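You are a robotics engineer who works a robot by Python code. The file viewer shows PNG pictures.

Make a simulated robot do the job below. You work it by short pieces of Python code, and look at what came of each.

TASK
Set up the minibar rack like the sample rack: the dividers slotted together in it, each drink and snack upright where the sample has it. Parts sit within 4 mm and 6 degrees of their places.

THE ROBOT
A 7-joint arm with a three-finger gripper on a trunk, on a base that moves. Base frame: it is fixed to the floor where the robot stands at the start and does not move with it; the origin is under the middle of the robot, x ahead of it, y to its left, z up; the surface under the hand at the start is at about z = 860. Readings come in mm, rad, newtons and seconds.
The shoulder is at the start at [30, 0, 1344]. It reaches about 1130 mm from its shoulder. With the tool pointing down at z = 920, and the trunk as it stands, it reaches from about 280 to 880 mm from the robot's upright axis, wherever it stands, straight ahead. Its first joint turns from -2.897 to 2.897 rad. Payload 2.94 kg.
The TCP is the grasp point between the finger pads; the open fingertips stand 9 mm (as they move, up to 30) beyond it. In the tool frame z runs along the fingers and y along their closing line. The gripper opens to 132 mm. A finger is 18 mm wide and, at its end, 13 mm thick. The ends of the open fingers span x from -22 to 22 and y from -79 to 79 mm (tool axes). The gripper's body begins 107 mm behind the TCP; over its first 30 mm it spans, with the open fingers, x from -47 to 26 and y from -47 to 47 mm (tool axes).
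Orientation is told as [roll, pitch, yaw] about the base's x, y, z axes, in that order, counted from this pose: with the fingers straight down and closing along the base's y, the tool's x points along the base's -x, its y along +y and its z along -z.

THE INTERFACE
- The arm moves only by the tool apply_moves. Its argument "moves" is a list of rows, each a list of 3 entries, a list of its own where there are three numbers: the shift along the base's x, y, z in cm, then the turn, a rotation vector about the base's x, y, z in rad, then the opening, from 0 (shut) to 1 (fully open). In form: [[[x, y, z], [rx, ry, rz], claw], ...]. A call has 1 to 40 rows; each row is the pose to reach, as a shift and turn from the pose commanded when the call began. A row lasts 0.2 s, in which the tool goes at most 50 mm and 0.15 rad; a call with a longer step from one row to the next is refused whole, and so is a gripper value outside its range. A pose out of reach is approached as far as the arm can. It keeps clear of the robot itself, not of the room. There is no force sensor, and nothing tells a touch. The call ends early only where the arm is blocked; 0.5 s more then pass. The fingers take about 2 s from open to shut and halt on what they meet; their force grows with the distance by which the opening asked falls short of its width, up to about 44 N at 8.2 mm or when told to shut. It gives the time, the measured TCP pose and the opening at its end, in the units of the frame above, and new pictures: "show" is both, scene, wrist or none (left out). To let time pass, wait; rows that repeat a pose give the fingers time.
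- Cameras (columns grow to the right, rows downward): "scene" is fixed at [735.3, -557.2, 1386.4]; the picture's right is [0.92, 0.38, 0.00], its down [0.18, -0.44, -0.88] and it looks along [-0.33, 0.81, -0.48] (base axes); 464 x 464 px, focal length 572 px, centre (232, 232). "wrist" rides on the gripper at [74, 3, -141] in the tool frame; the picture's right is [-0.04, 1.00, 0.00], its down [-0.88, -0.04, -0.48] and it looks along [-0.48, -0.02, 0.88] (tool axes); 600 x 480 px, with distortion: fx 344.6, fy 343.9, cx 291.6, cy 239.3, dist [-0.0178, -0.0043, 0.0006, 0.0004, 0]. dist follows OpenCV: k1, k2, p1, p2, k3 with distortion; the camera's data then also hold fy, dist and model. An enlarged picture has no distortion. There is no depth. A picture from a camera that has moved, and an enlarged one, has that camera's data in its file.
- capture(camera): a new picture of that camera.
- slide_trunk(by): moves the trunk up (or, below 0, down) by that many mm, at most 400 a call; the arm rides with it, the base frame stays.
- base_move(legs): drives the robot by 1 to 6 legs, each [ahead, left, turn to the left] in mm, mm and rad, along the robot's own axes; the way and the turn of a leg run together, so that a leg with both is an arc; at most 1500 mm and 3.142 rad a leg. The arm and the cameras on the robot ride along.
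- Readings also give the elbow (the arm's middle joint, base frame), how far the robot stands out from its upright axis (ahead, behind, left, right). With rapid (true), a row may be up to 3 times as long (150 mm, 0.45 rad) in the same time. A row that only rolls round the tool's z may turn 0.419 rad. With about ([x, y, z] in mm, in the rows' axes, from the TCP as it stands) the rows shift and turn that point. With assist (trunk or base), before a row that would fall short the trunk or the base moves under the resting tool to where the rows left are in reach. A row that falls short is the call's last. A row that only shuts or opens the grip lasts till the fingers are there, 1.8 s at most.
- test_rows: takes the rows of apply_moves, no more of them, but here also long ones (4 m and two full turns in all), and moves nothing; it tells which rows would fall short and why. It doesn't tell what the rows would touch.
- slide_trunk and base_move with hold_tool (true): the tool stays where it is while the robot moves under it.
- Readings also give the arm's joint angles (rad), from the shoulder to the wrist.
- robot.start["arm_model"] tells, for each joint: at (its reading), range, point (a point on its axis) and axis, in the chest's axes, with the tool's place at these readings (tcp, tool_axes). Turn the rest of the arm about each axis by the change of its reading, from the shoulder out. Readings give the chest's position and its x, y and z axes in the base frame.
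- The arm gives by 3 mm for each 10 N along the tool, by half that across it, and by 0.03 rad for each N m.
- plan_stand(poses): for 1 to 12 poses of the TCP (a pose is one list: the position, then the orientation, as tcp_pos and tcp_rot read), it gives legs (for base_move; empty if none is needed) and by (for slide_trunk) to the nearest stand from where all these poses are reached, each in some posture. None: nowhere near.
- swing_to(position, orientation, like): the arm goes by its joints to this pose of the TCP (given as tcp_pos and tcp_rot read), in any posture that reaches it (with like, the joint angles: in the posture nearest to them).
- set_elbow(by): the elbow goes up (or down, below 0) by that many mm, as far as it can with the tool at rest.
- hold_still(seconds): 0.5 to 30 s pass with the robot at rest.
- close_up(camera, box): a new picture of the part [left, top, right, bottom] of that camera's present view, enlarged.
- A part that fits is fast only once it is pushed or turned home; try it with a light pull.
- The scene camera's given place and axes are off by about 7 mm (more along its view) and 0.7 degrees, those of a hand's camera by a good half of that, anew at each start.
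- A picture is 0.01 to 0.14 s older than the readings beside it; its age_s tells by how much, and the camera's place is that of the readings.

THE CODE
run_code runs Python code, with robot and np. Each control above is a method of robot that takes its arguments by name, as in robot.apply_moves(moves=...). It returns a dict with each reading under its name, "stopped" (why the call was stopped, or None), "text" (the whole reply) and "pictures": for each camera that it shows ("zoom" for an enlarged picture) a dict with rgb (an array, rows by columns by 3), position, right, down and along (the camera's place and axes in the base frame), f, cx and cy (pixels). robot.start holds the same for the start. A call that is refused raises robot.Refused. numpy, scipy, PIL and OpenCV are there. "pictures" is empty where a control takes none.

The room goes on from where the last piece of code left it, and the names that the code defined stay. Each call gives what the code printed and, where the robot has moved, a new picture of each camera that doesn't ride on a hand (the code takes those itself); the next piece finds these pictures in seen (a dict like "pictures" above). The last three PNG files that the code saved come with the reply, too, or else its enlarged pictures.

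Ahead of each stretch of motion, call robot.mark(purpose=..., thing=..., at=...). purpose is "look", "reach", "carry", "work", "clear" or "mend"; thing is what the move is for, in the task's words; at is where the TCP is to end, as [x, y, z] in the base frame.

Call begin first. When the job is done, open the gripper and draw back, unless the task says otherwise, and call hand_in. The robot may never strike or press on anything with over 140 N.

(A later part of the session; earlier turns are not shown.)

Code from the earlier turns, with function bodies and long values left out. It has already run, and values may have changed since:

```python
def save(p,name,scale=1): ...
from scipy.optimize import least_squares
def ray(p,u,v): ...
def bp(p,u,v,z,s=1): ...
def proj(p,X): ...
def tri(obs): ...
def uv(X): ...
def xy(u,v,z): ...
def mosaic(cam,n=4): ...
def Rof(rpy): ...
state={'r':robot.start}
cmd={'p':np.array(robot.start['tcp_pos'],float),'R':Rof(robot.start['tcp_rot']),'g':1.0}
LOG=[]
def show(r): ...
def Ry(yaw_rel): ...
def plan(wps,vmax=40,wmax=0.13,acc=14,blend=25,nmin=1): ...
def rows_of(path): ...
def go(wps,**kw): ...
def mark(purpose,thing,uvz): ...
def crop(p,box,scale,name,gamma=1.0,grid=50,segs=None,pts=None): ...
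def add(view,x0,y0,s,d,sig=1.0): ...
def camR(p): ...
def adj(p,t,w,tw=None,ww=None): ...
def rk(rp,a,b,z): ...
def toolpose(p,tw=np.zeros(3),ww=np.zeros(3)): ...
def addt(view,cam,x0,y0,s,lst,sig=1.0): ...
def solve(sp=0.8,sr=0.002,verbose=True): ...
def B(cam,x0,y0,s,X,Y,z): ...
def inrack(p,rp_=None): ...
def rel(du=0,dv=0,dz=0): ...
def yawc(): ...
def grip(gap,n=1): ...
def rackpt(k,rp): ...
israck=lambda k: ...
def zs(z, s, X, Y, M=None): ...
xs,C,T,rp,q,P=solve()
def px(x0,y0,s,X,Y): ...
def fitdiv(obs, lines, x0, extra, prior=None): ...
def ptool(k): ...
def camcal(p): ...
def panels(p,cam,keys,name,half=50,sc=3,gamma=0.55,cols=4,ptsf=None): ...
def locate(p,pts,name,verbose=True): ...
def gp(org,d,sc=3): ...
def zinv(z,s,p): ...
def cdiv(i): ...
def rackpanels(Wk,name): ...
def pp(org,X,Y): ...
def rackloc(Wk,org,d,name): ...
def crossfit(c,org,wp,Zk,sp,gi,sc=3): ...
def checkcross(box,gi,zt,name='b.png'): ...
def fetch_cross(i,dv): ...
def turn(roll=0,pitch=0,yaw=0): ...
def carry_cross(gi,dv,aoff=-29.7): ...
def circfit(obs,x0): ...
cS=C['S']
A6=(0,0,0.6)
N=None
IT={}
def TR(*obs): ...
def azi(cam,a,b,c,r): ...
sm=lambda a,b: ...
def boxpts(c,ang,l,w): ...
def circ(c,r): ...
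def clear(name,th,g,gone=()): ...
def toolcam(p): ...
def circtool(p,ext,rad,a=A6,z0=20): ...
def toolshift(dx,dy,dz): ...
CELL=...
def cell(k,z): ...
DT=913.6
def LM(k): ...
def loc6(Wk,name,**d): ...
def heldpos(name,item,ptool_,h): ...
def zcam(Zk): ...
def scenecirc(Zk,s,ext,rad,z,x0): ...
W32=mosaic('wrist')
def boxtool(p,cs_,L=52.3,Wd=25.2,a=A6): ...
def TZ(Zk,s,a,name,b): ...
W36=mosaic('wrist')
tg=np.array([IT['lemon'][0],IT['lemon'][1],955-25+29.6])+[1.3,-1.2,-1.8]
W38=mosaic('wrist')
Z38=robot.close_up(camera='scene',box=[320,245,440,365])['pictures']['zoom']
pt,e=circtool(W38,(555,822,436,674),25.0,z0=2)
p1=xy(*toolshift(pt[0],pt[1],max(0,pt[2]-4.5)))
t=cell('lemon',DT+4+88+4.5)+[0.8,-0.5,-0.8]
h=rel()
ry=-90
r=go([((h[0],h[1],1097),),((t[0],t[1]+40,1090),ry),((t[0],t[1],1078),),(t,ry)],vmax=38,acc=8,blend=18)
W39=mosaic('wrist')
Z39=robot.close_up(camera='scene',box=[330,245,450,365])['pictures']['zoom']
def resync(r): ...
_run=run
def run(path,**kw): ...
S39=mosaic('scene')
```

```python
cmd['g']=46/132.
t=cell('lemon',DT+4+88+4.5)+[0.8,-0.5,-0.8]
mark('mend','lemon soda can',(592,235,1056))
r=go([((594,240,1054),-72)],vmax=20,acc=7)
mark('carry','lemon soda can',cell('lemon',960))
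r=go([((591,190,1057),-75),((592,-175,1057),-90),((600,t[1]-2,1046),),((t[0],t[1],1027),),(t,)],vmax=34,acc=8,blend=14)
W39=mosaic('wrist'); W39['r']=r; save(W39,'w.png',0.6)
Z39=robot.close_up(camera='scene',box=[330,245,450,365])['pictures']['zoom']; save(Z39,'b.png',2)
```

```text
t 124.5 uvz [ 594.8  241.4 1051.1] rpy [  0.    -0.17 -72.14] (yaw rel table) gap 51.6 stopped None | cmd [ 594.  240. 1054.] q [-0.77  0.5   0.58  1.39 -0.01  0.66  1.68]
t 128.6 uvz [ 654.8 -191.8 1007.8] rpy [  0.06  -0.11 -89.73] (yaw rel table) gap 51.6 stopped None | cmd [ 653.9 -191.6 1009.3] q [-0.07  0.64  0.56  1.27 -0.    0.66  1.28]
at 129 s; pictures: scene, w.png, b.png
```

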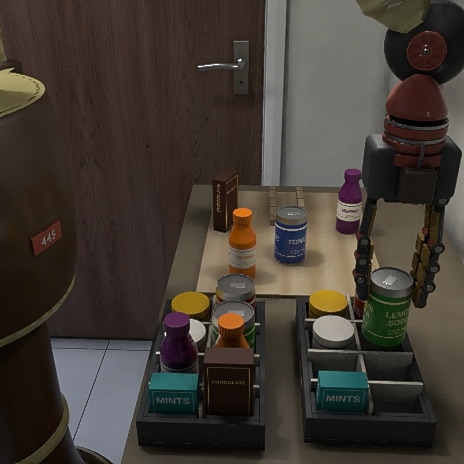

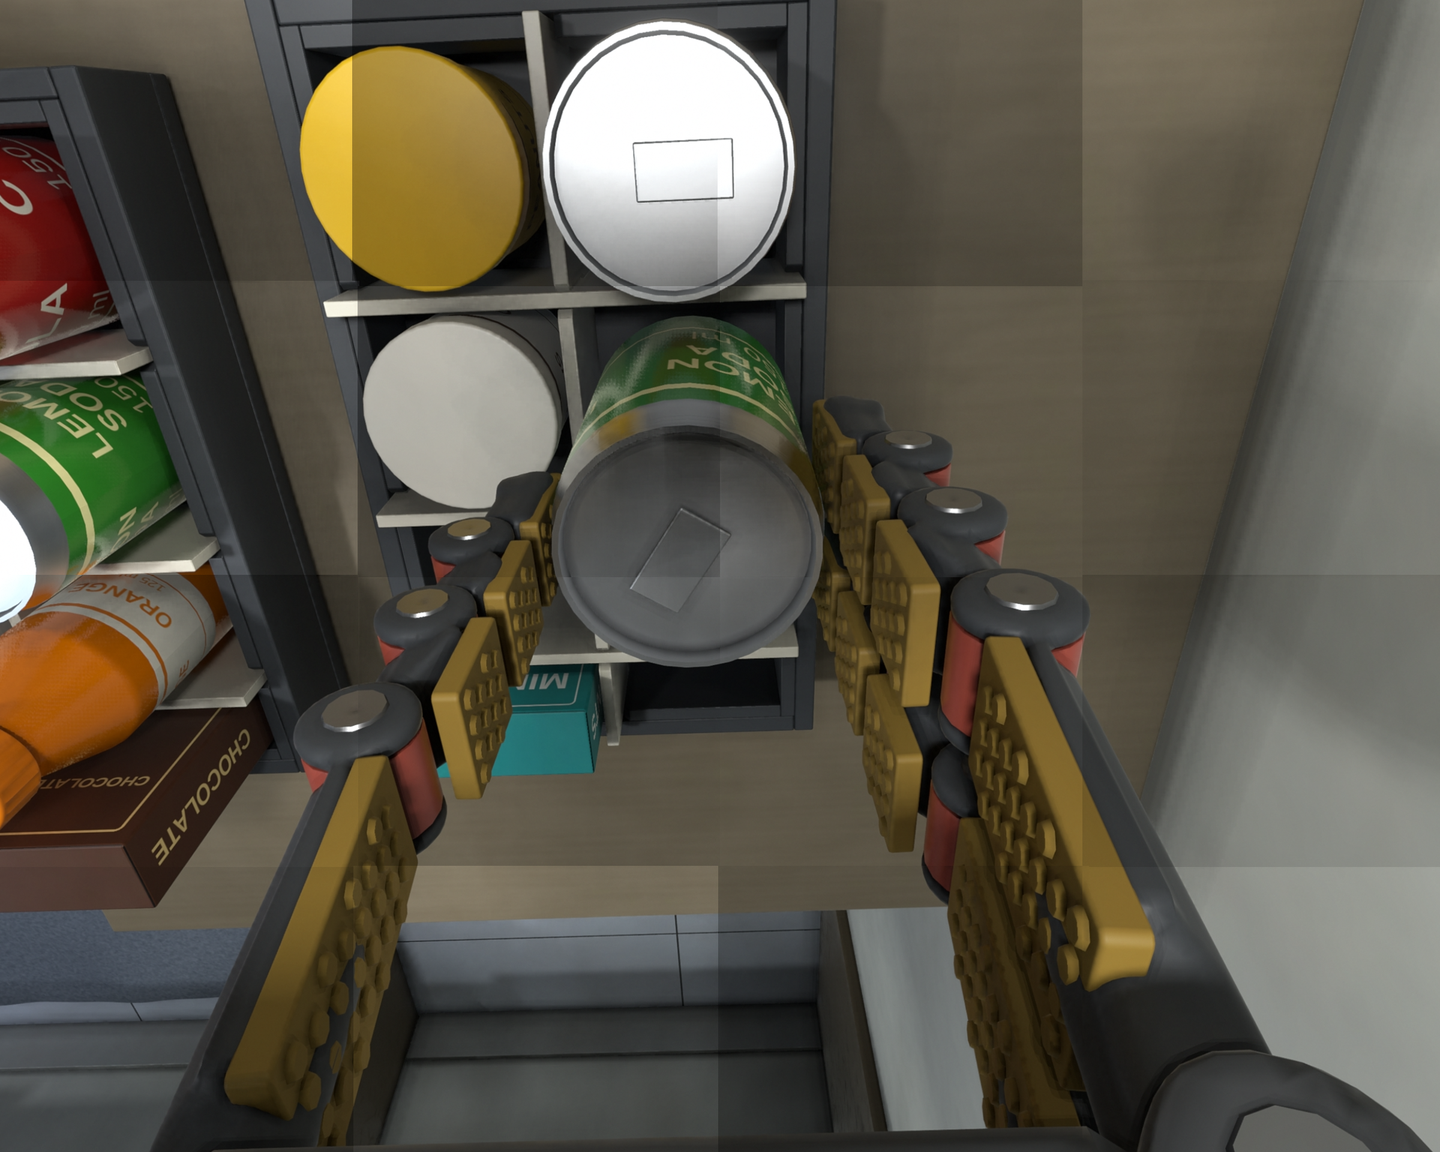

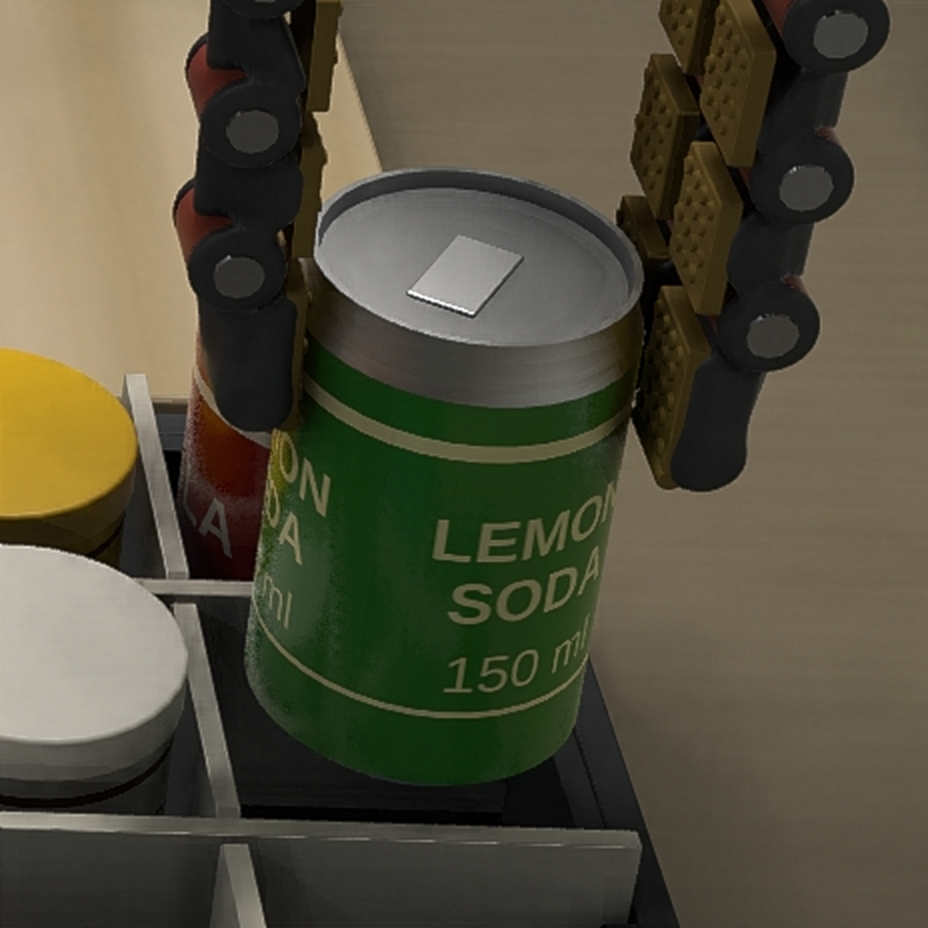

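```python
loc6(W39,'W39',O_bn=(813,729),M_af=(279,28),I_af=(303,51),M_bf=(808,3),I_bf=(787,26),X3ac=(326,309),X3bc=(806,289),X2ac=(377,521),X1bc=(798,652),Ln=(613,745),Lf=(533,12),SO_bf=(77,67))
pt,e=circtool(W39,(553,823,426,667),25.0,z0=2); print(pt,e)
top,bot=heldpos('W39','lemon',pt,88)
x,e=circfit([(zcam(Z39),(0,0,2),(313,644,167,347)),(C['W39'],A6,(553,823,426,667))],(654,-190,1003,25)); print('lemon top',inrack(x[:3])-[*CELL['lemon'],0],x[3],e)
print('bottom',scenecirc(Z39,2,(245,581,N,783),26.5,bot[2]+3,np.array(CELL['lemon'])))
# bottom edge in the wrist picture: predicted top row of the can's base
c=toolcam(W39); th=np.linspace(0,6.28,200)
for nm,p_,pt_ in (('lemon',W39,pt),('cola',W36,np.array([-0.11,0.01,1.19]))):
    q=(proj(toolcam(p_),np.stack([pt_[0]+26.5*np.cos(th),pt_[1]+26.5*np.sin(th),pt_[2]+85+0*th],1))+0.5)*0.6-0.5; print(nm,q[q[:,1].argmin()])
```

```text
corr [ 1.33  0.16  0.55  0.61  0.04 -0.55] rms 1.6583472230147744 max 3.672841084228253
W39 tool [ 654.65 -192.96 1007.42] [ -0.01  -0.01 -89.89] in rack [  32.04   10.69 1007.42]
[0.9  0.11 5.15] [ 0.14 -0.14 -0.15  0.17]
top [   1.65   -0.96 1002.27] bottom [  1.63  -0.97 914.27]
lemon top [   1.72   -0.68 1002.85] 24.897132074415516 1.5804000092111892
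bottom (array([3.02, 3.05]), array([ 2.5 , -2.46,  0.24]))
lemon [692.82 318.17]
cola [692.53 325.25]
at 129 s; pictures: none, as the robot has not moved
```

```python
c0=rel()
r=run([(xy(*(c0+[-1.7,0.7,-d])),cmd['R'],cmd['g']) for d in (0,2,7,16,27,37,44,48.2)])
W40=mosaic('wrist'); W40['r']=r; save(W40,'w.png',0.6)
Z40=robot.close_up(camera='scene',box=[330,265,450,385])['pictures']['zoom']; save(Z40,'b.png',2)
```

```text
t 130.4 uvz [ 653.9 -188.3  960.2] rpy [ -0.11  -0.34 -89.79] (yaw rel table) gap 51.6 stopped None | cmd [ 652.2 -190.9  961.1] q [-0.07  0.71  0.58  1.24 -0.01  0.6   1.3 ]
at 130 s; pictures: scene, w.png, b.png
```

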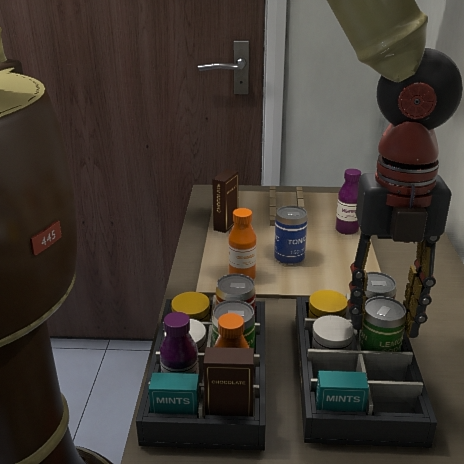

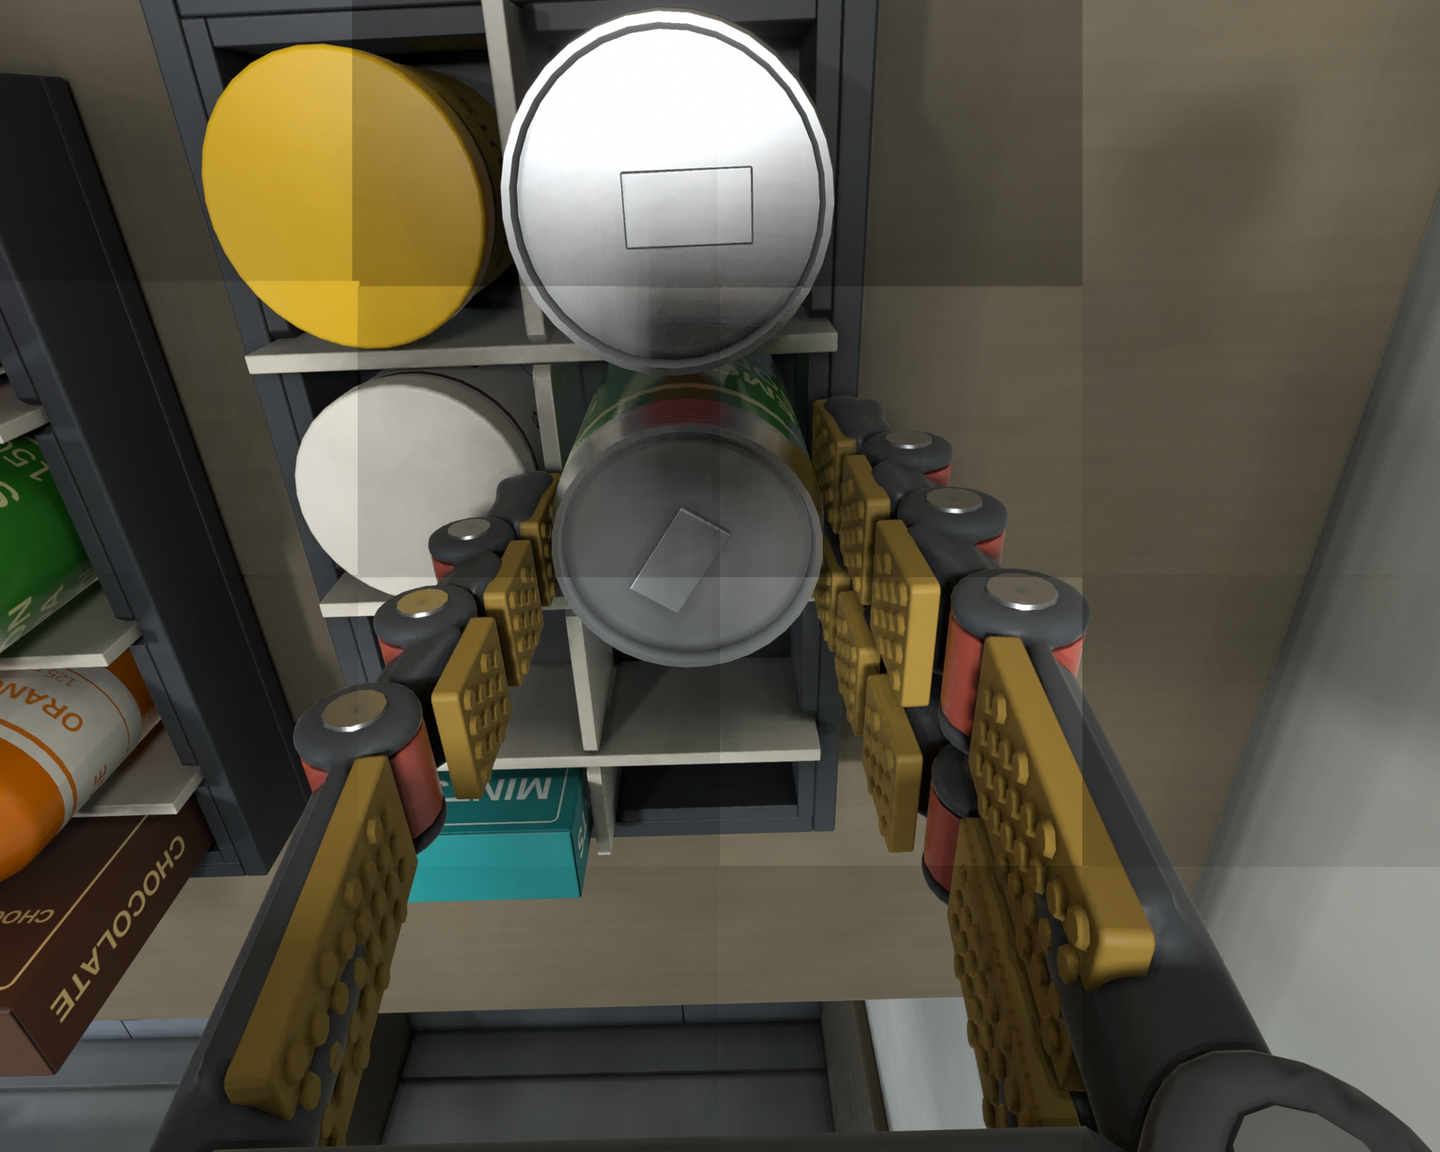

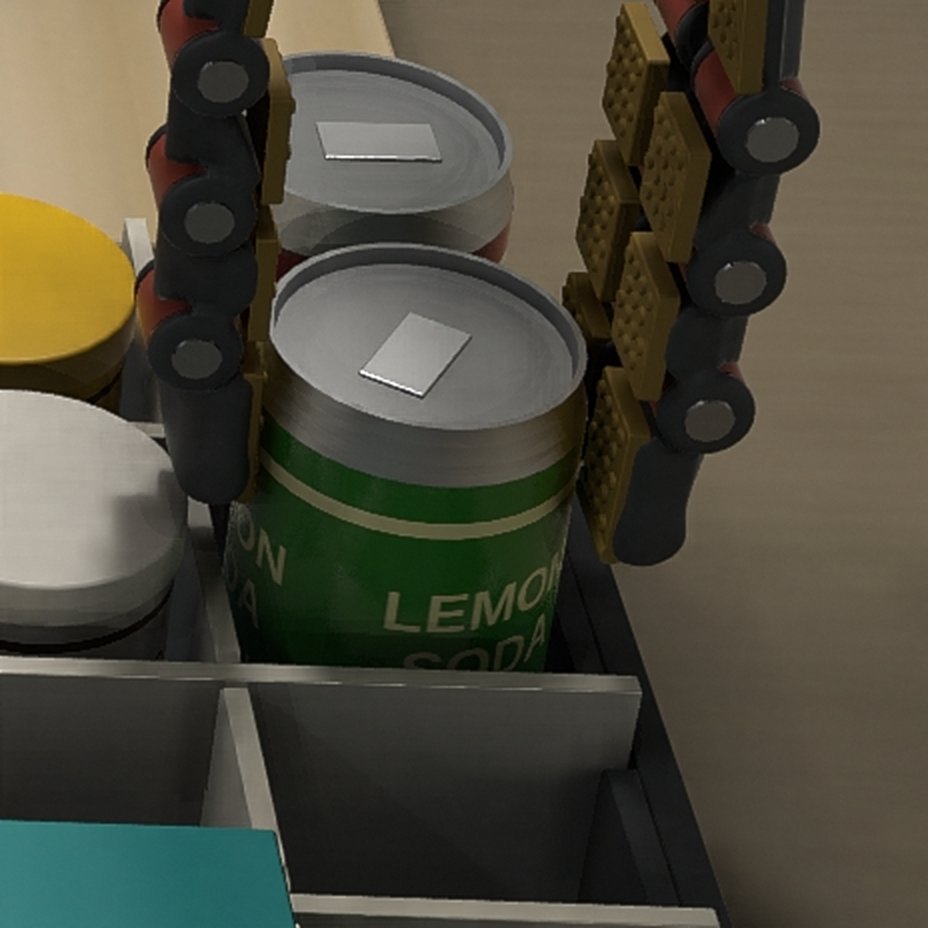

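```python
c32=camcal(W32); cc=np.array([B(c32,*A6,*a,971.8) for a in [(597,848),(727,872),(660,1038),(542,1019)]]); print(cc,cc.mean(0)); d=(cc[0]+cc[1]-cc[2]-cc[3]); print(np.degrees(np.arctan2(d[1],d[0])))
tg=np.array([434.9,185.3,971.8-26+29.8])+[-0.3,-1.5,1.2]
mark('clear','lemon soda can',rel(0,0,60))
r=run([(cmd['p']+[0,0,0.5],cmd['R'],63/132.)]*2)
mark('reach','chocolate box',tg)
h=rel()
r=go([(rel(0,0,45),),((h[0]-25,h[1]+40,1030),-91,60),((tg[0]+12,tg[1]-20,1040),-115.8,39),((tg[0],tg[1],1020),),(tg,)],vmax=42,acc=9,blend=16)
W41=mosaic('wrist'); W41['r']=r; save(W41,'w.png',0.6)
Z41=robot.close_up(camera='scene',box=[330,265,450,385])['pictures']['zoom']; save(Z41,'b.png',2)
```

```text
[[433.03 212.28 971.8 ]
 [455.26 202.21 971.8 ]
 [433.52 155.28 971.8 ]
 [410.43 165.89 971.8 ]] [433.06 183.92 971.8 ]
64.5821683827685
t 131.8 uvz [ 654.7 -187.5  959. ] rpy [  0.06   0.17 -89.84] (yaw rel table) gap 63.0 stopped None | cmd [ 652.2 -190.9  961.6] q [-0.07  0.72  0.58  1.24  0.01  0.61  1.28]
t 135.6 uvz [435.8 186.6 973.7] rpy [   0.06   -0.34 -115.8 ] (yaw rel table) gap 38.8 stopped None | cmd [434.6 183.8 976.8] q [-0.8   0.31  0.81  1.72 -0.01  0.29  2.48]
at 136 s; pictures: scene, w.png, b.png
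```

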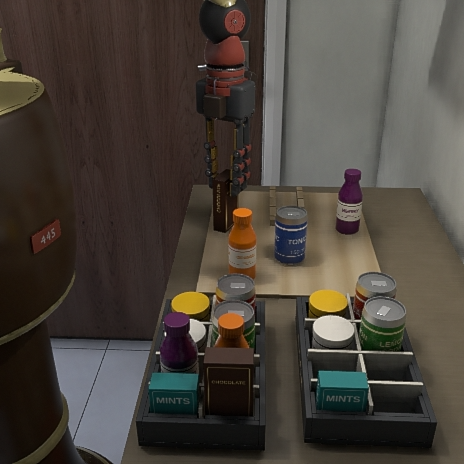

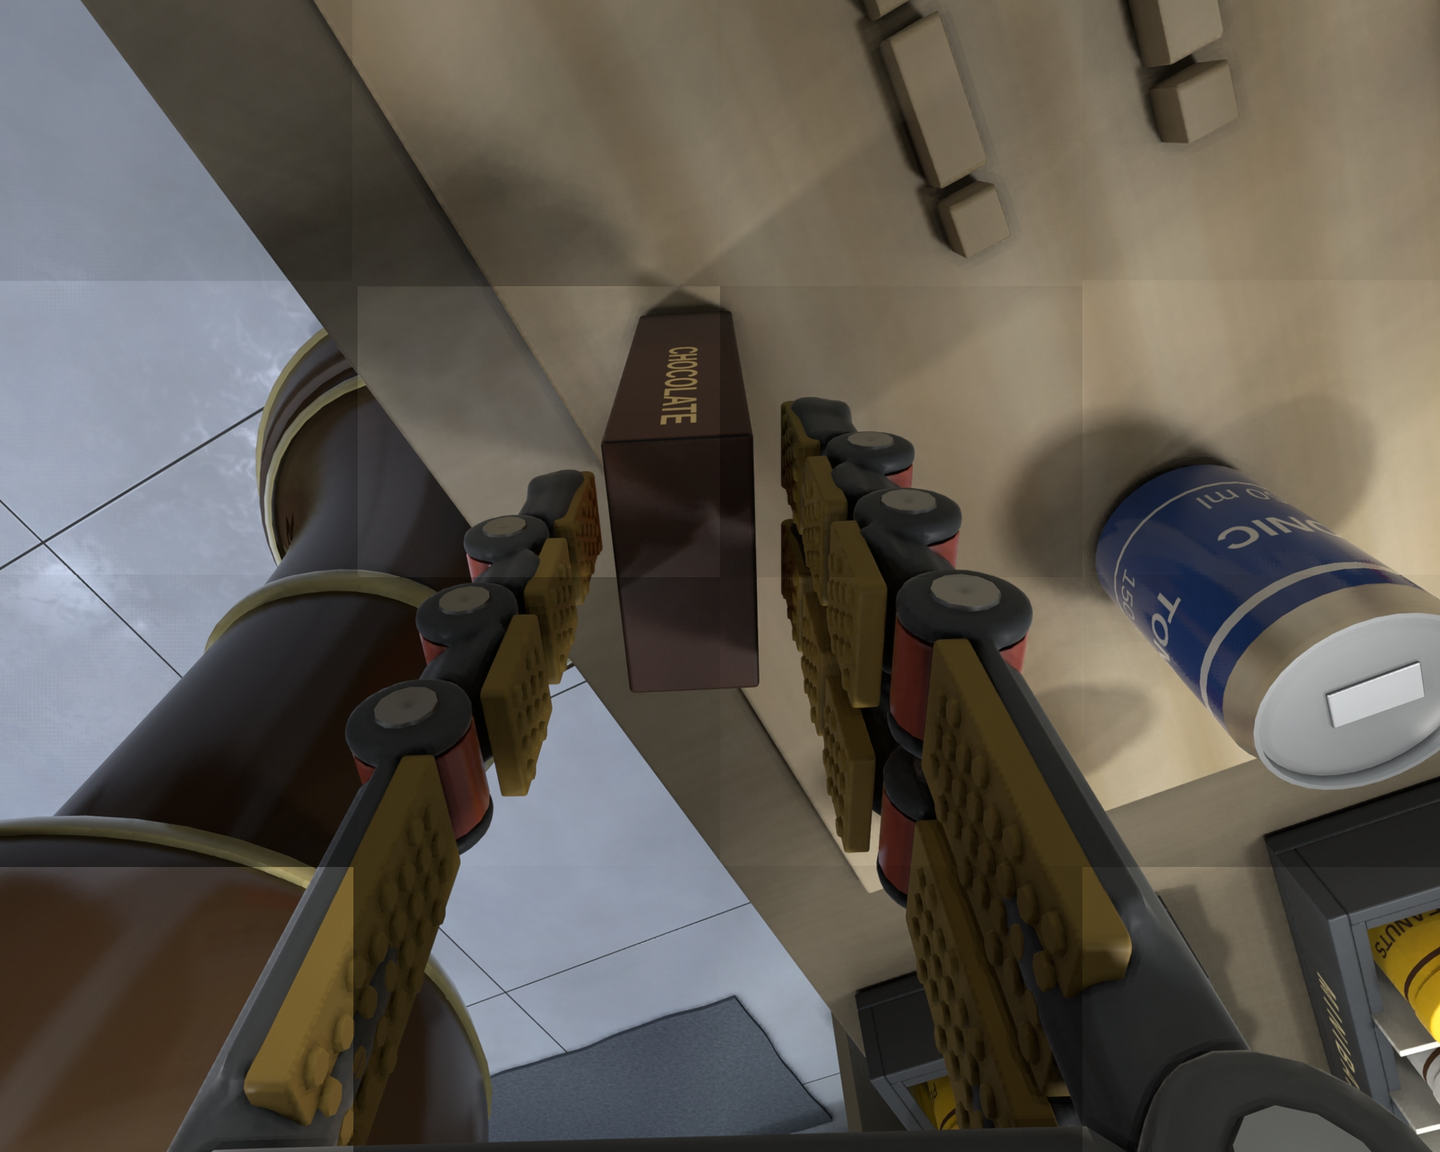

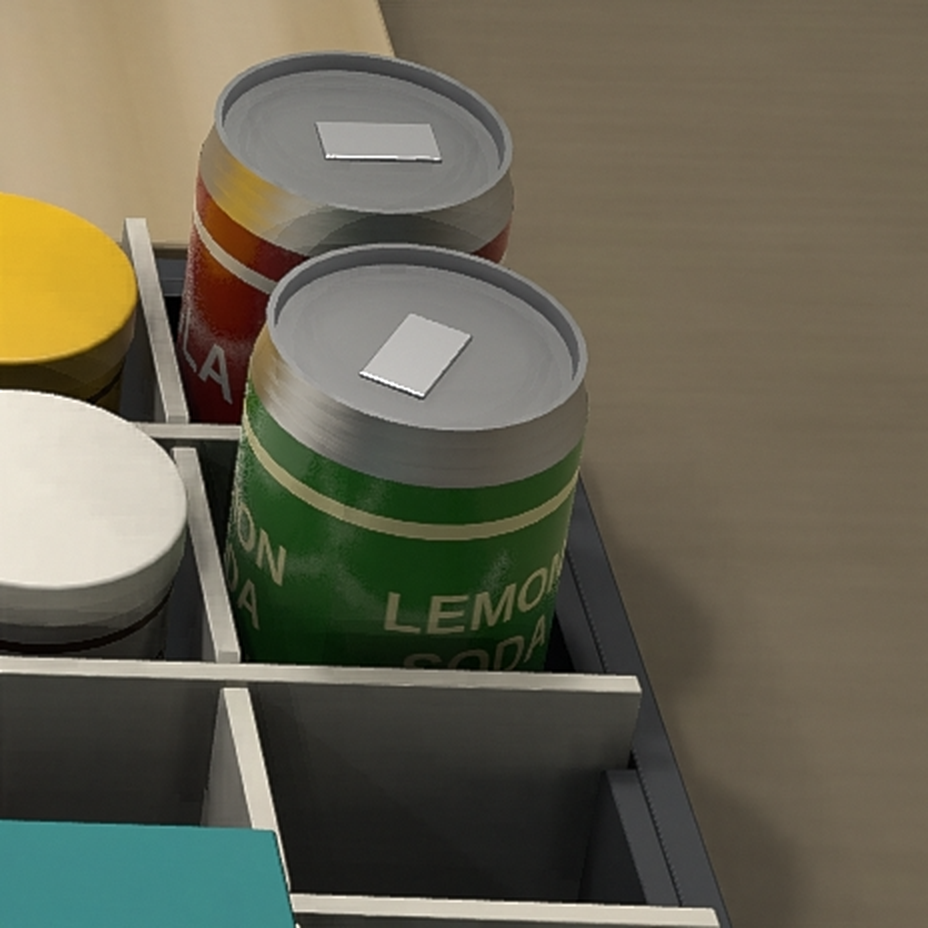

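```python
print('lemon',scenecirc(Z41,2,(267,588,243,431),25,955.8,np.array(CELL['lemon'])))
bx,e=boxtool(W41,[(602,442),(753,434),(760,686),(631,692)]); print(bx,e)
p1=xy(*toolshift(bx[0],bx[1],0))
r=run([(p1,cmd['R'],31/132.)]+[(p1,cmd['R'],18/132.)]*2)
assert 22<r['finger_gap']<27
zc=DT+4+105+bx[2]
t=cell('choc',zc)+[-0.8,-0.8,1.8]
mark('carry','chocolate box',cell('choc',972.6+bx[2]))
h=rel(); ry=np.degrees(rp[2])
r=go([(rel(0,0,50),),((h[0]+45,h[1]-25,1074),-100),((562,20,1074),-55),((586,-170,1068),-8),((598,-275,1052),ry),((t[0],t[1],1048),ry),(t,ry)],vmax=34,acc=8,blend=16)
W42=mosaic('wrist'); W42['r']=r; save(W42,'w.png',0.6)
Z42=robot.close_up(camera='scene',box=[334,305,464,435])['pictures']['zoom']; save(Z42,'b.png',2)
```

```text
lemon (array([0.62, 2.54]), array([ 0.09, -0.09,  0.63, -0.55]))
[-1.2  -0.15  1.98 -0.39] [ 1.03 -0.57 -1.05 -0.56 -1.18  0.76  1.21  0.56]
t 137.0 uvz [435.8 185.2 975.2] rpy [  -0.17    0.17 -115.68] (yaw rel table) gap 25.9 stopped None | cmd [433.9 182.8 976.8] q [-0.79  0.31  0.81  1.73  0.02  0.28  2.45]
t 143.0 uvz [ 652.8 -290.1 1025.6] rpy [ 0.06  0.17 -0.52] (yaw rel table) gap 25.9 stopped None | cmd [ 651.6 -291.4 1026.4] q [ 0.07  0.69  0.51  1.19  0.    0.75 -0.42]
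at 143 s; pictures: scene, w.png, b.png
```

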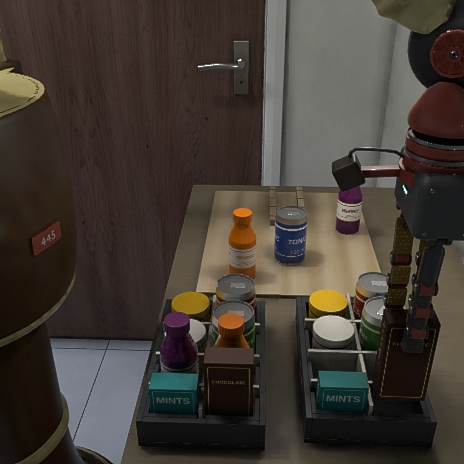

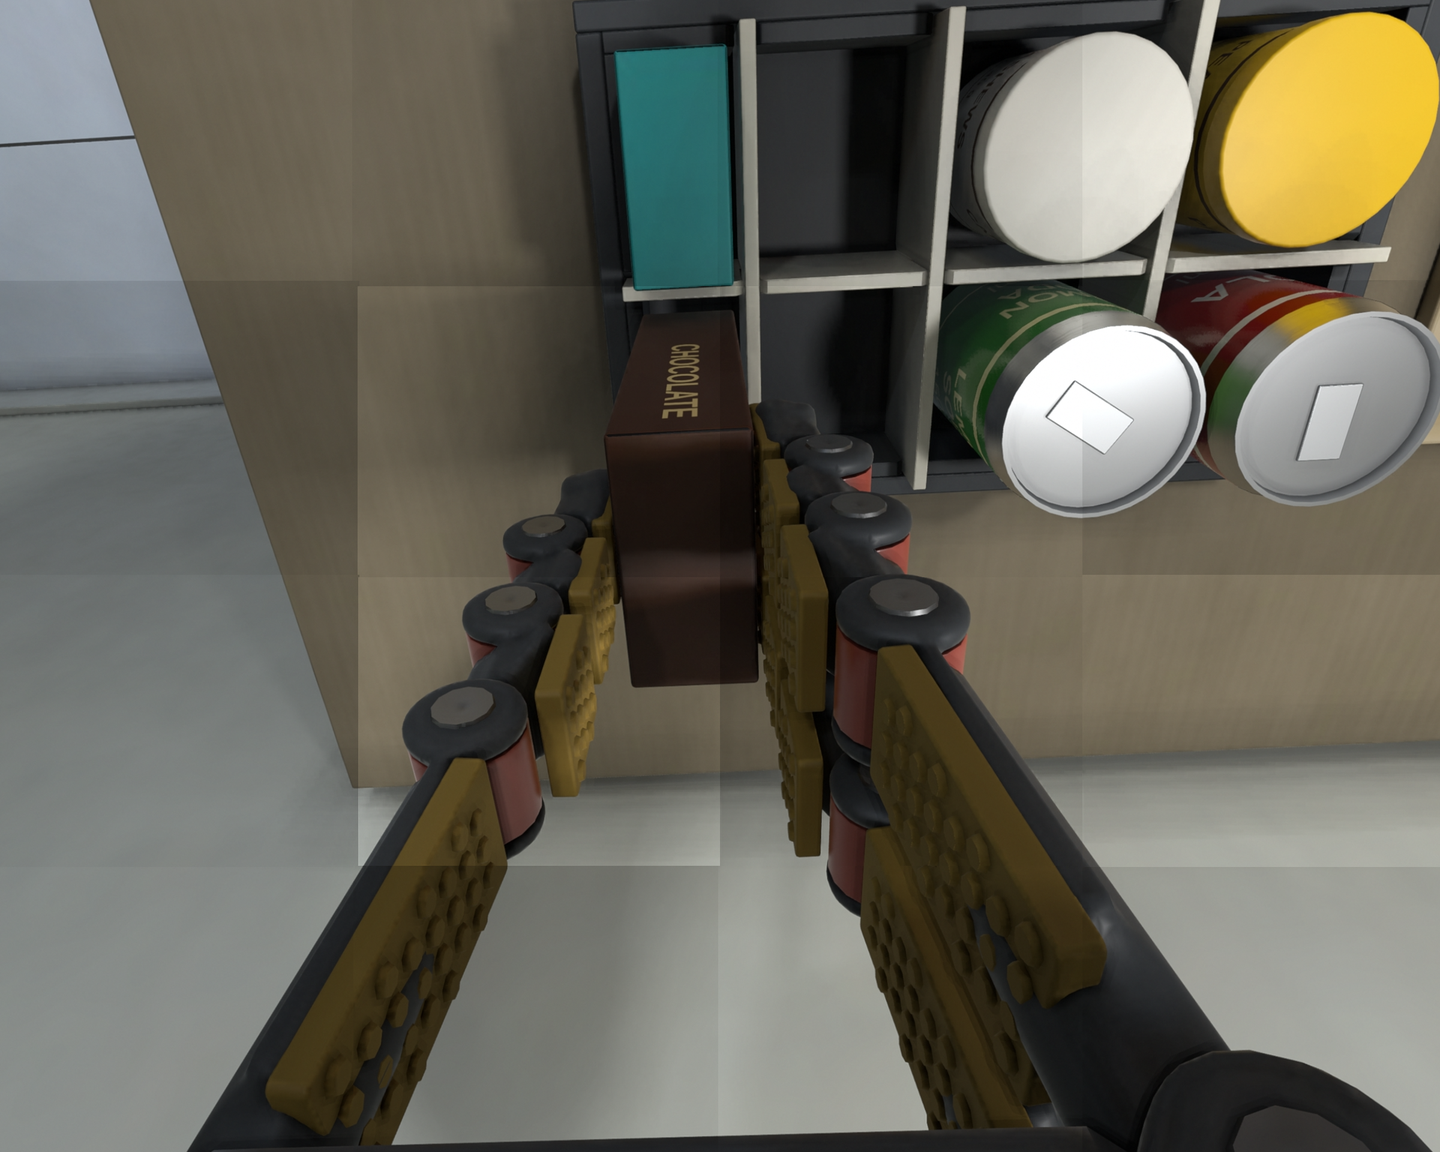

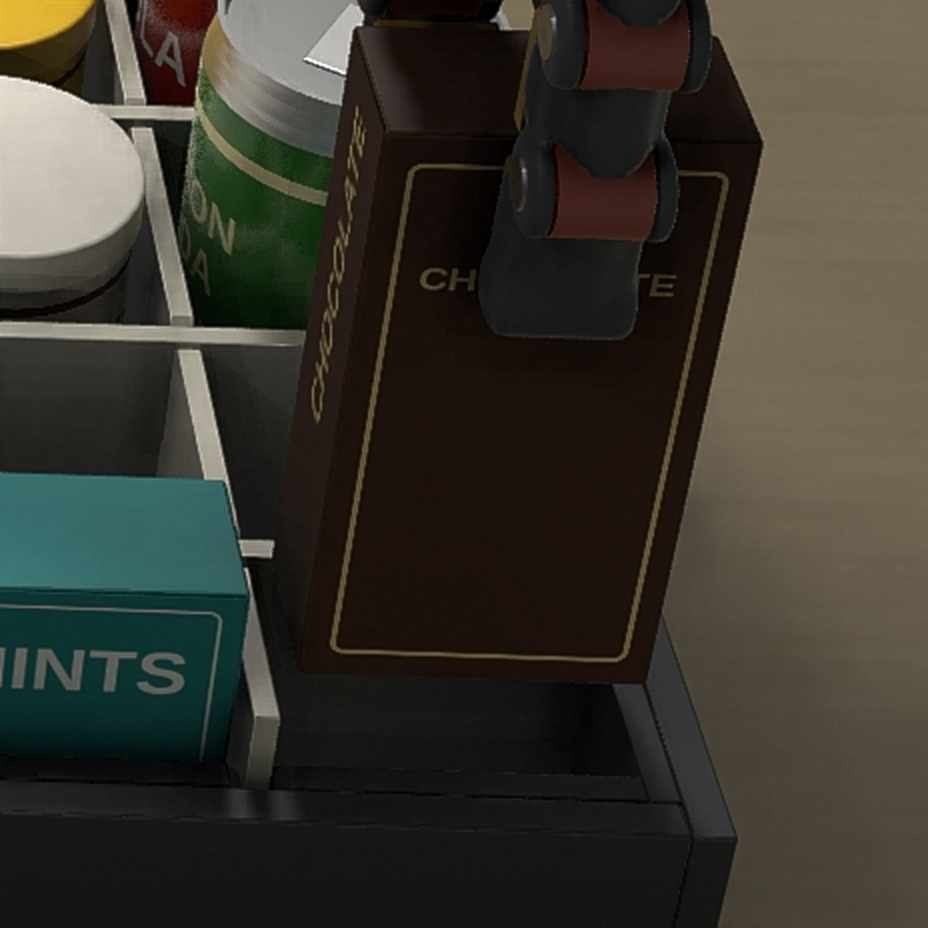

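```python
loc6(W42,'W42',O_an=(573,3),M_an=(601,31),X1ac=(747,20),X2ac=(957,8),X2bc=(919,489),Ln=(624,296),Lf=(1388,255))
bx,e=boxtool(W42,[(607,435),(751,428),(758,682),(632,687)]); print(bx,e)
heldpos('W42','choc',bx[:3],105)
print('bottom an',TZ(Z42,2,(300,672),'W42',(646,315)),'top an',TZ(Z42,2,(384,132),'W42',(607,435)),'top bn',TZ(Z42,2,(763,141),'W42',(632,687)))
for k,ext,rad,z in (('lemon',(1002,1206,325,517),25,955.8),('cashews',(984,1194,31,263),25.9,923.4)):
    th=np.linspace(0,2*np.pi,240)
    def res(x):
        q=(proj(C['W42'],[rk(rp,x[0]+rad*np.cos(t),x[1]+rad*np.sin(t),z) for t in th])+0.5)*0.6-0.5
        return [m-v for m,v in zip((q[:,0].min(),q[:,0].max(),q[:,1].min(),q[:,1].max()),ext)]
    s_=least_squares(res,CELL[k]); print(k,s_.x-CELL[k],s_.fun)
```

```text
corr [-0.67 -0.93 -0.68 -3.56 -0.14 -0.09] rms 1.4358393504855416 max 3.4072287290355234
W42 tool [ 652.75 -291.72 1025.48] [-0.12  0.25 -0.52] in rack [  30.89  -88.08 1025.48]
[-0.71 -0.06  3.28 -0.01] [-2.01  0.6   2.02  0.58 -0.03 -0.75  0.02 -0.63]
top [   1.09   -1.15 1022.2 ] bottom [  0.63  -1.36 917.2 ]
bottom an (array([   5.34, -100.01,  916.61]), array([0.15, 0.15])) top an (array([   5.51, -100.51, 1021.05]), array([0.23, 0.23])) top bn (array([  57.98, -100.86, 1021.66]), array([0.18, 0.18]))
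lemon [0.5  3.27] [ 0.16 -0.16 -0.14  0.15]
cashews [0.61 2.53] [-0.28  0.27  0.45 -0.53]
at 143 s; pictures: none, as the robot has not moved
```

```python
r=go([(rel(-0.7,0.3,-4),),(rel(-0.7,0.3,-50.2),)],vmax=12,acc=4,blend=0)
W43=mosaic('wrist'); W43['r']=r; save(W43,'w.png',0.6)
Z43=robot.close_up(camera='scene',box=[334,305,464,435])['pictures']['zoom']; save(Z43,'b.png',2)
print('expected',[zinv(Z43,2,proj(cS,rk(rp,a,-99.6,972.6))[0]) for a in (4.3,56.7)])
```

```text
t 144.6 uvz [ 653.7 -289.8  974.7] rpy [ 0.06  0.06 -0.52] (yaw rel table) gap 25.9 stopped None | cmd [ 650.9 -291.1  976.2] q [ 0.07  0.77  0.53  1.15  0.    0.69 -0.42]
expected [array([336.  , 391.19]), array([697.13, 402.48])]
at 145 s; pictures: scene, w.png, b.png
```

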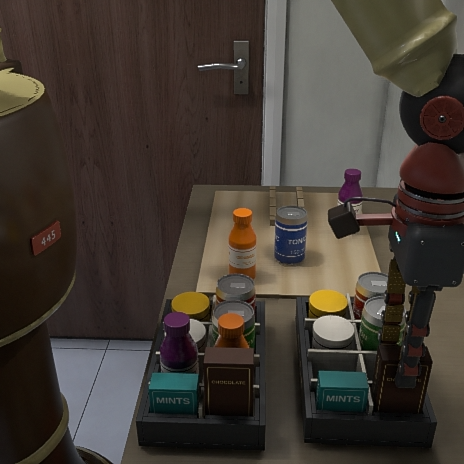

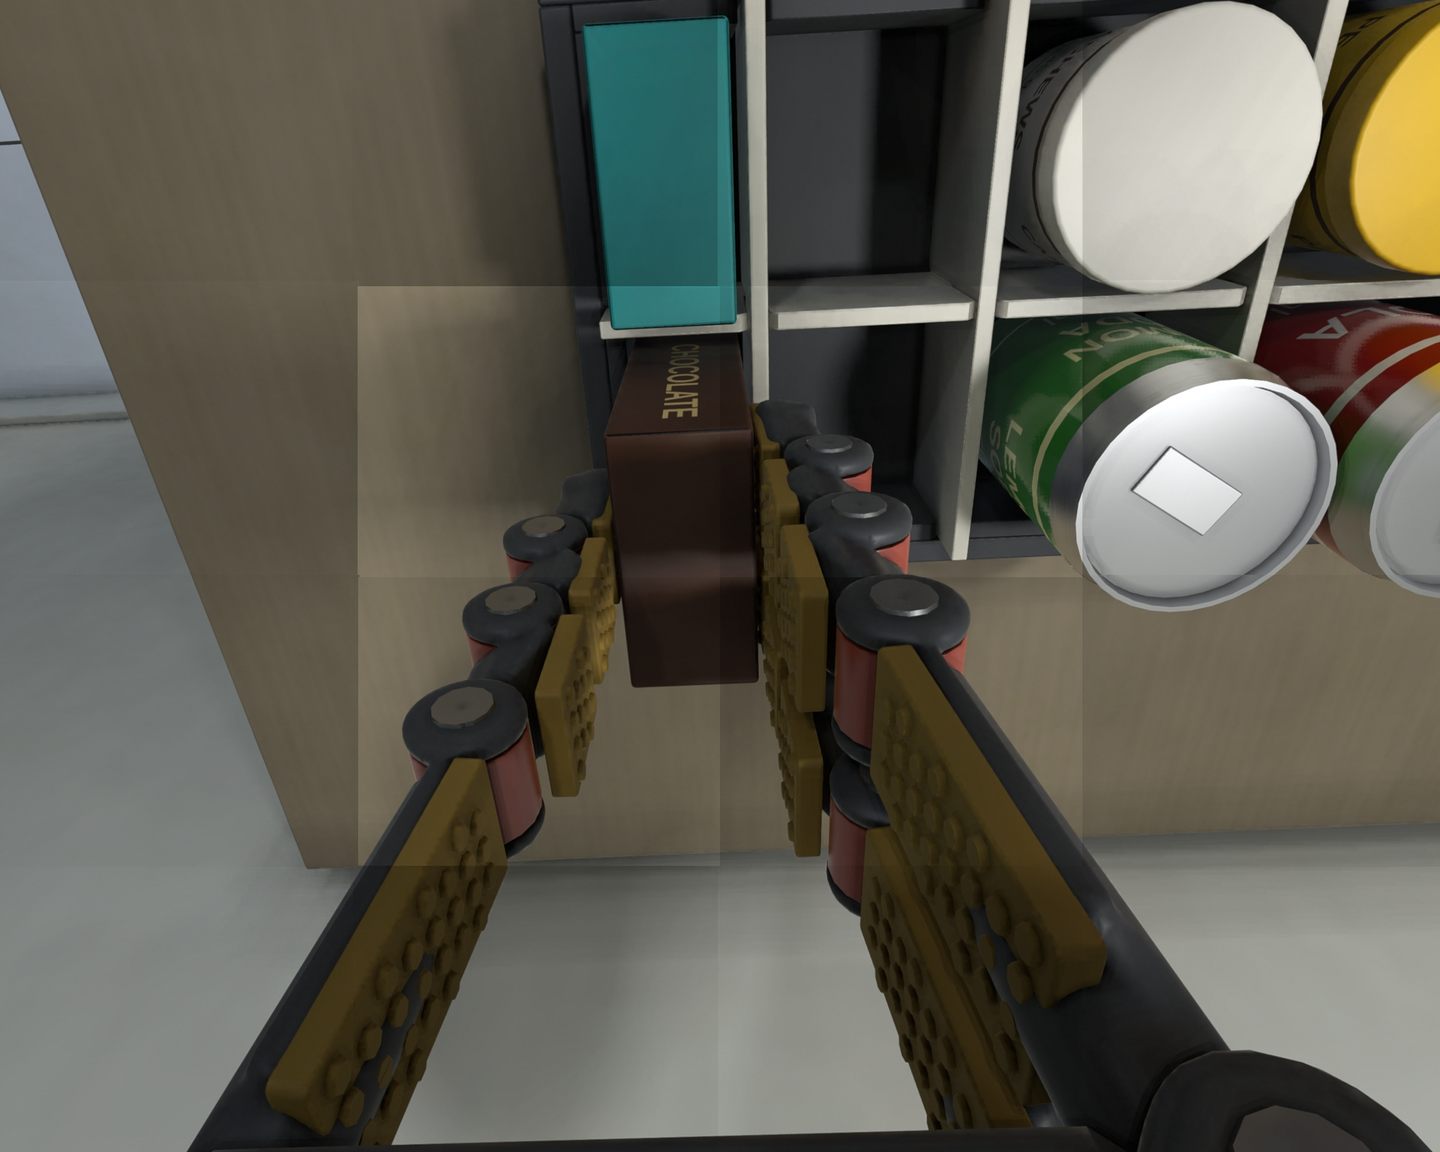

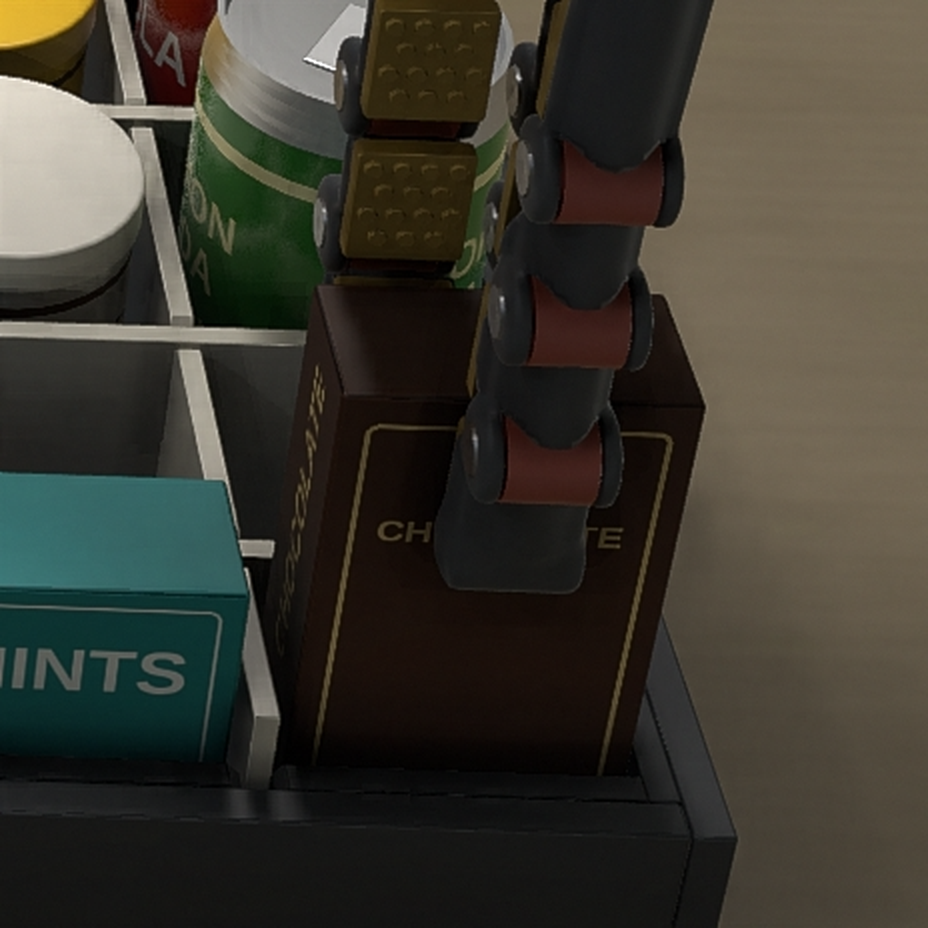

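```python
tg=np.array([IT['orange'][0],IT['orange'][1],984.7-18.5+29.8])+[-1.0,-1.8,1.8]
mark('clear','chocolate box',rel(0,0,55))
r=run([(cmd['p']+[0,0,0.5],cmd['R'],37/132.)]*2)
mark('reach','orange bottle',tg)
h=rel()
r=go([(rel(0,0,48),),((h[0]-25,h[1]+35,1036),-8,38),((tg[0]+10,tg[1]-15,1046),-101,44),((tg[0],tg[1],1030),),(tg,)],vmax=42,acc=9,blend=14)
W44=mosaic('wrist'); W44['r']=r; save(W44,'w.png',0.6)
Z44=robot.close_up(camera='scene',box=[195,165,290,260])['pictures']['zoom']; save(Z44,'b.png',2)
```

```text
t 145.6 uvz [ 652.5 -289.9  973.7] rpy [-0.06  0.06 -0.52] (yaw rel table) gap 36.7 stopped None | cmd [ 650.9 -291.1  976.7] q [ 0.07  0.77  0.53  1.15  0.    0.69 -0.41]
t 150.1 uvz [472.6  11.7 997.1] rpy [   0.     -0.06 -100.9 ] (yaw rel table) gap 43.1 stopped None | cmd [470.    9.5 997.8] q [-0.4   0.26  0.8   1.77  0.    0.31  1.81]
at 150 s; pictures: scene, w.png, b.png
```

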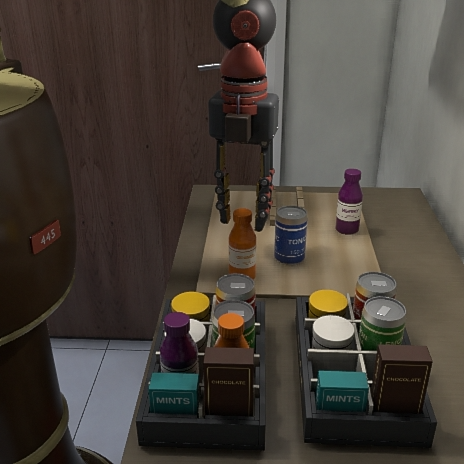

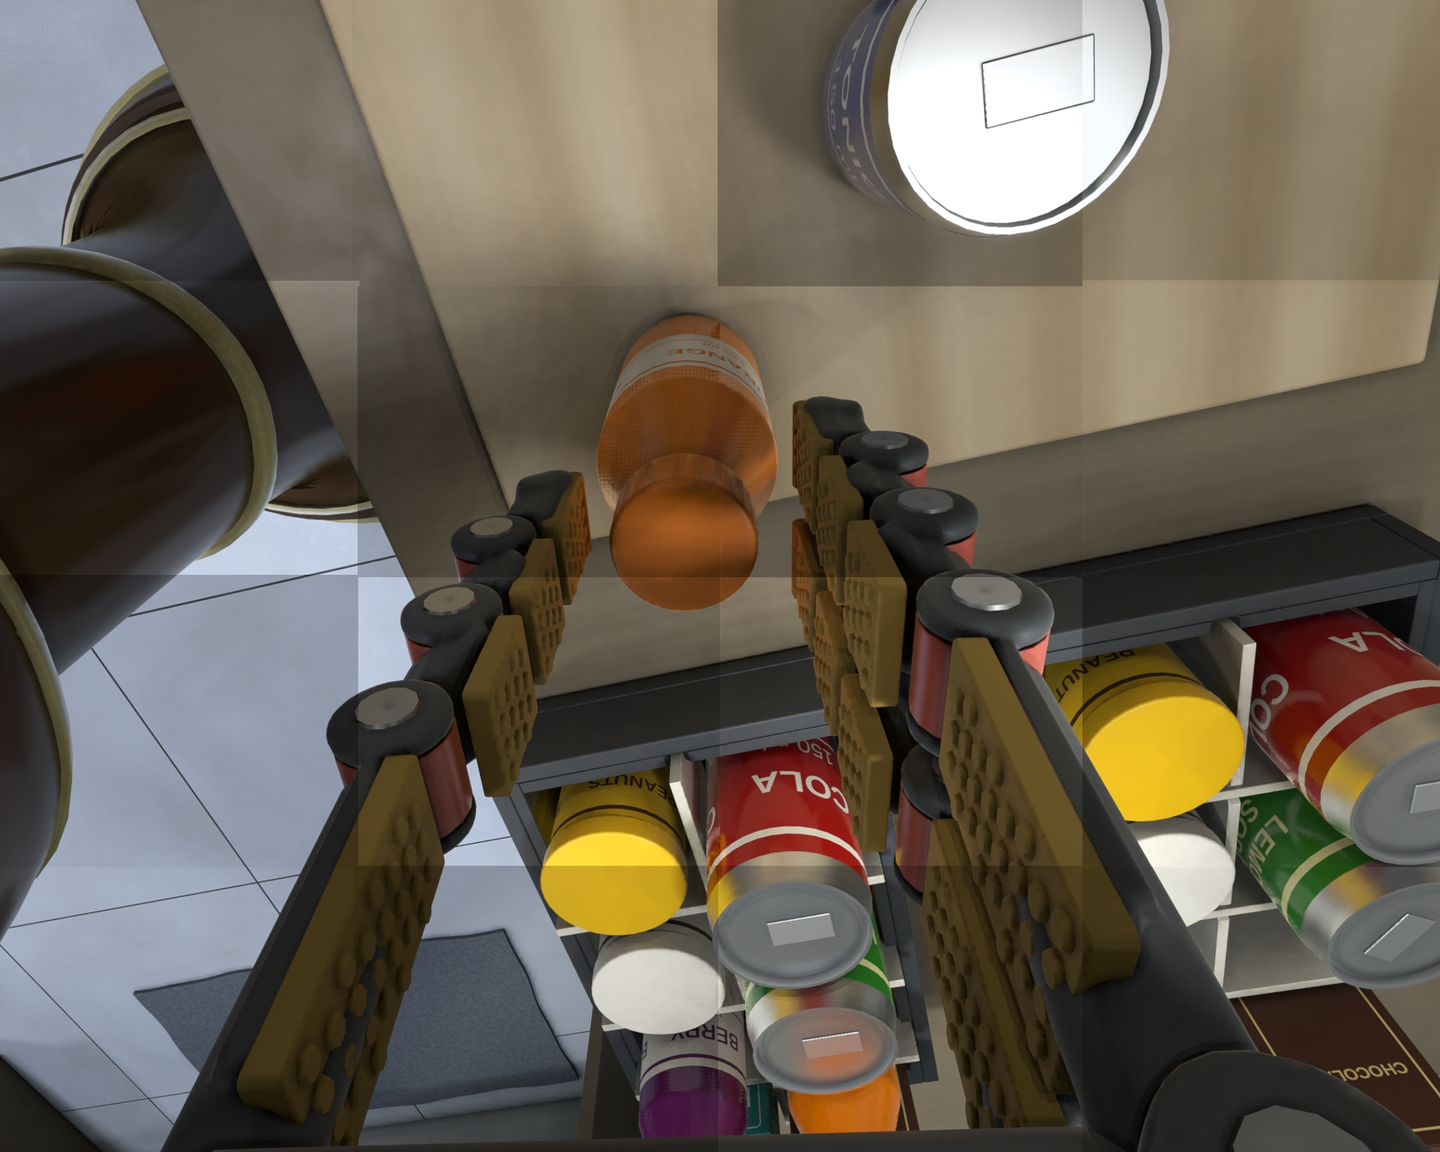

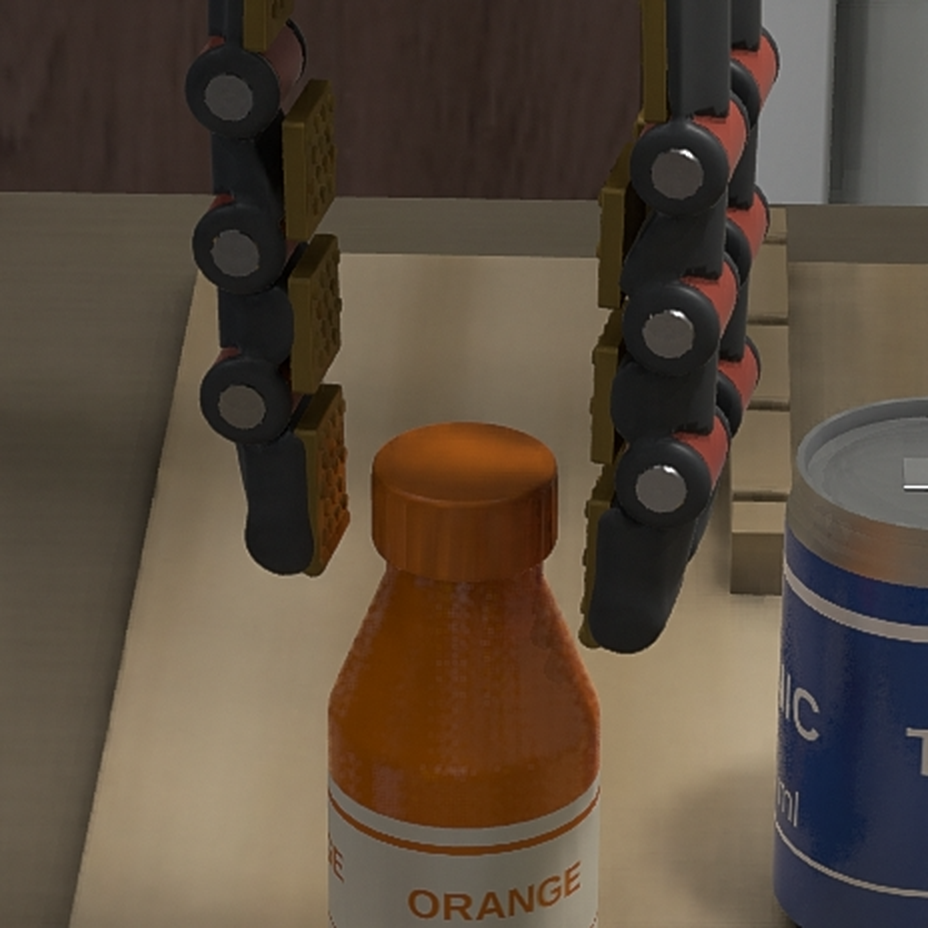

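```python
pt,e=circtool(W44,(610,759,474,610),14.5,z0=12); print(pt,e)
p1=xy(*toolshift(pt[0],pt[1],0))
r=run([(p1,cmd['R'],37/132.),(p1,cmd['R'],31/132.)]+[(p1,cmd['R'],20/132.)]*2)
W45=mosaic('wrist'); W45['r']=r; save(W45,'w.png',0.6)
Z45=robot.close_up(camera='scene',box=[190,180,295,285])['pictures']['zoom']; save(Z45,'b.png',2)
```

```text
[-0.04 -0.71 11.73] [-0.5   0.51  0.54 -0.59]
t 152.8 uvz [471.9  12.9 998.4] rpy [   0.29    0.06 -101.02] (yaw rel table) gap 27.9 stopped None | cmd [469.3   9.6 997.8] q [-0.4   0.25  0.8   1.77  0.01  0.3   1.8 ]
at 153 s; pictures: scene, w.png, b.png
```

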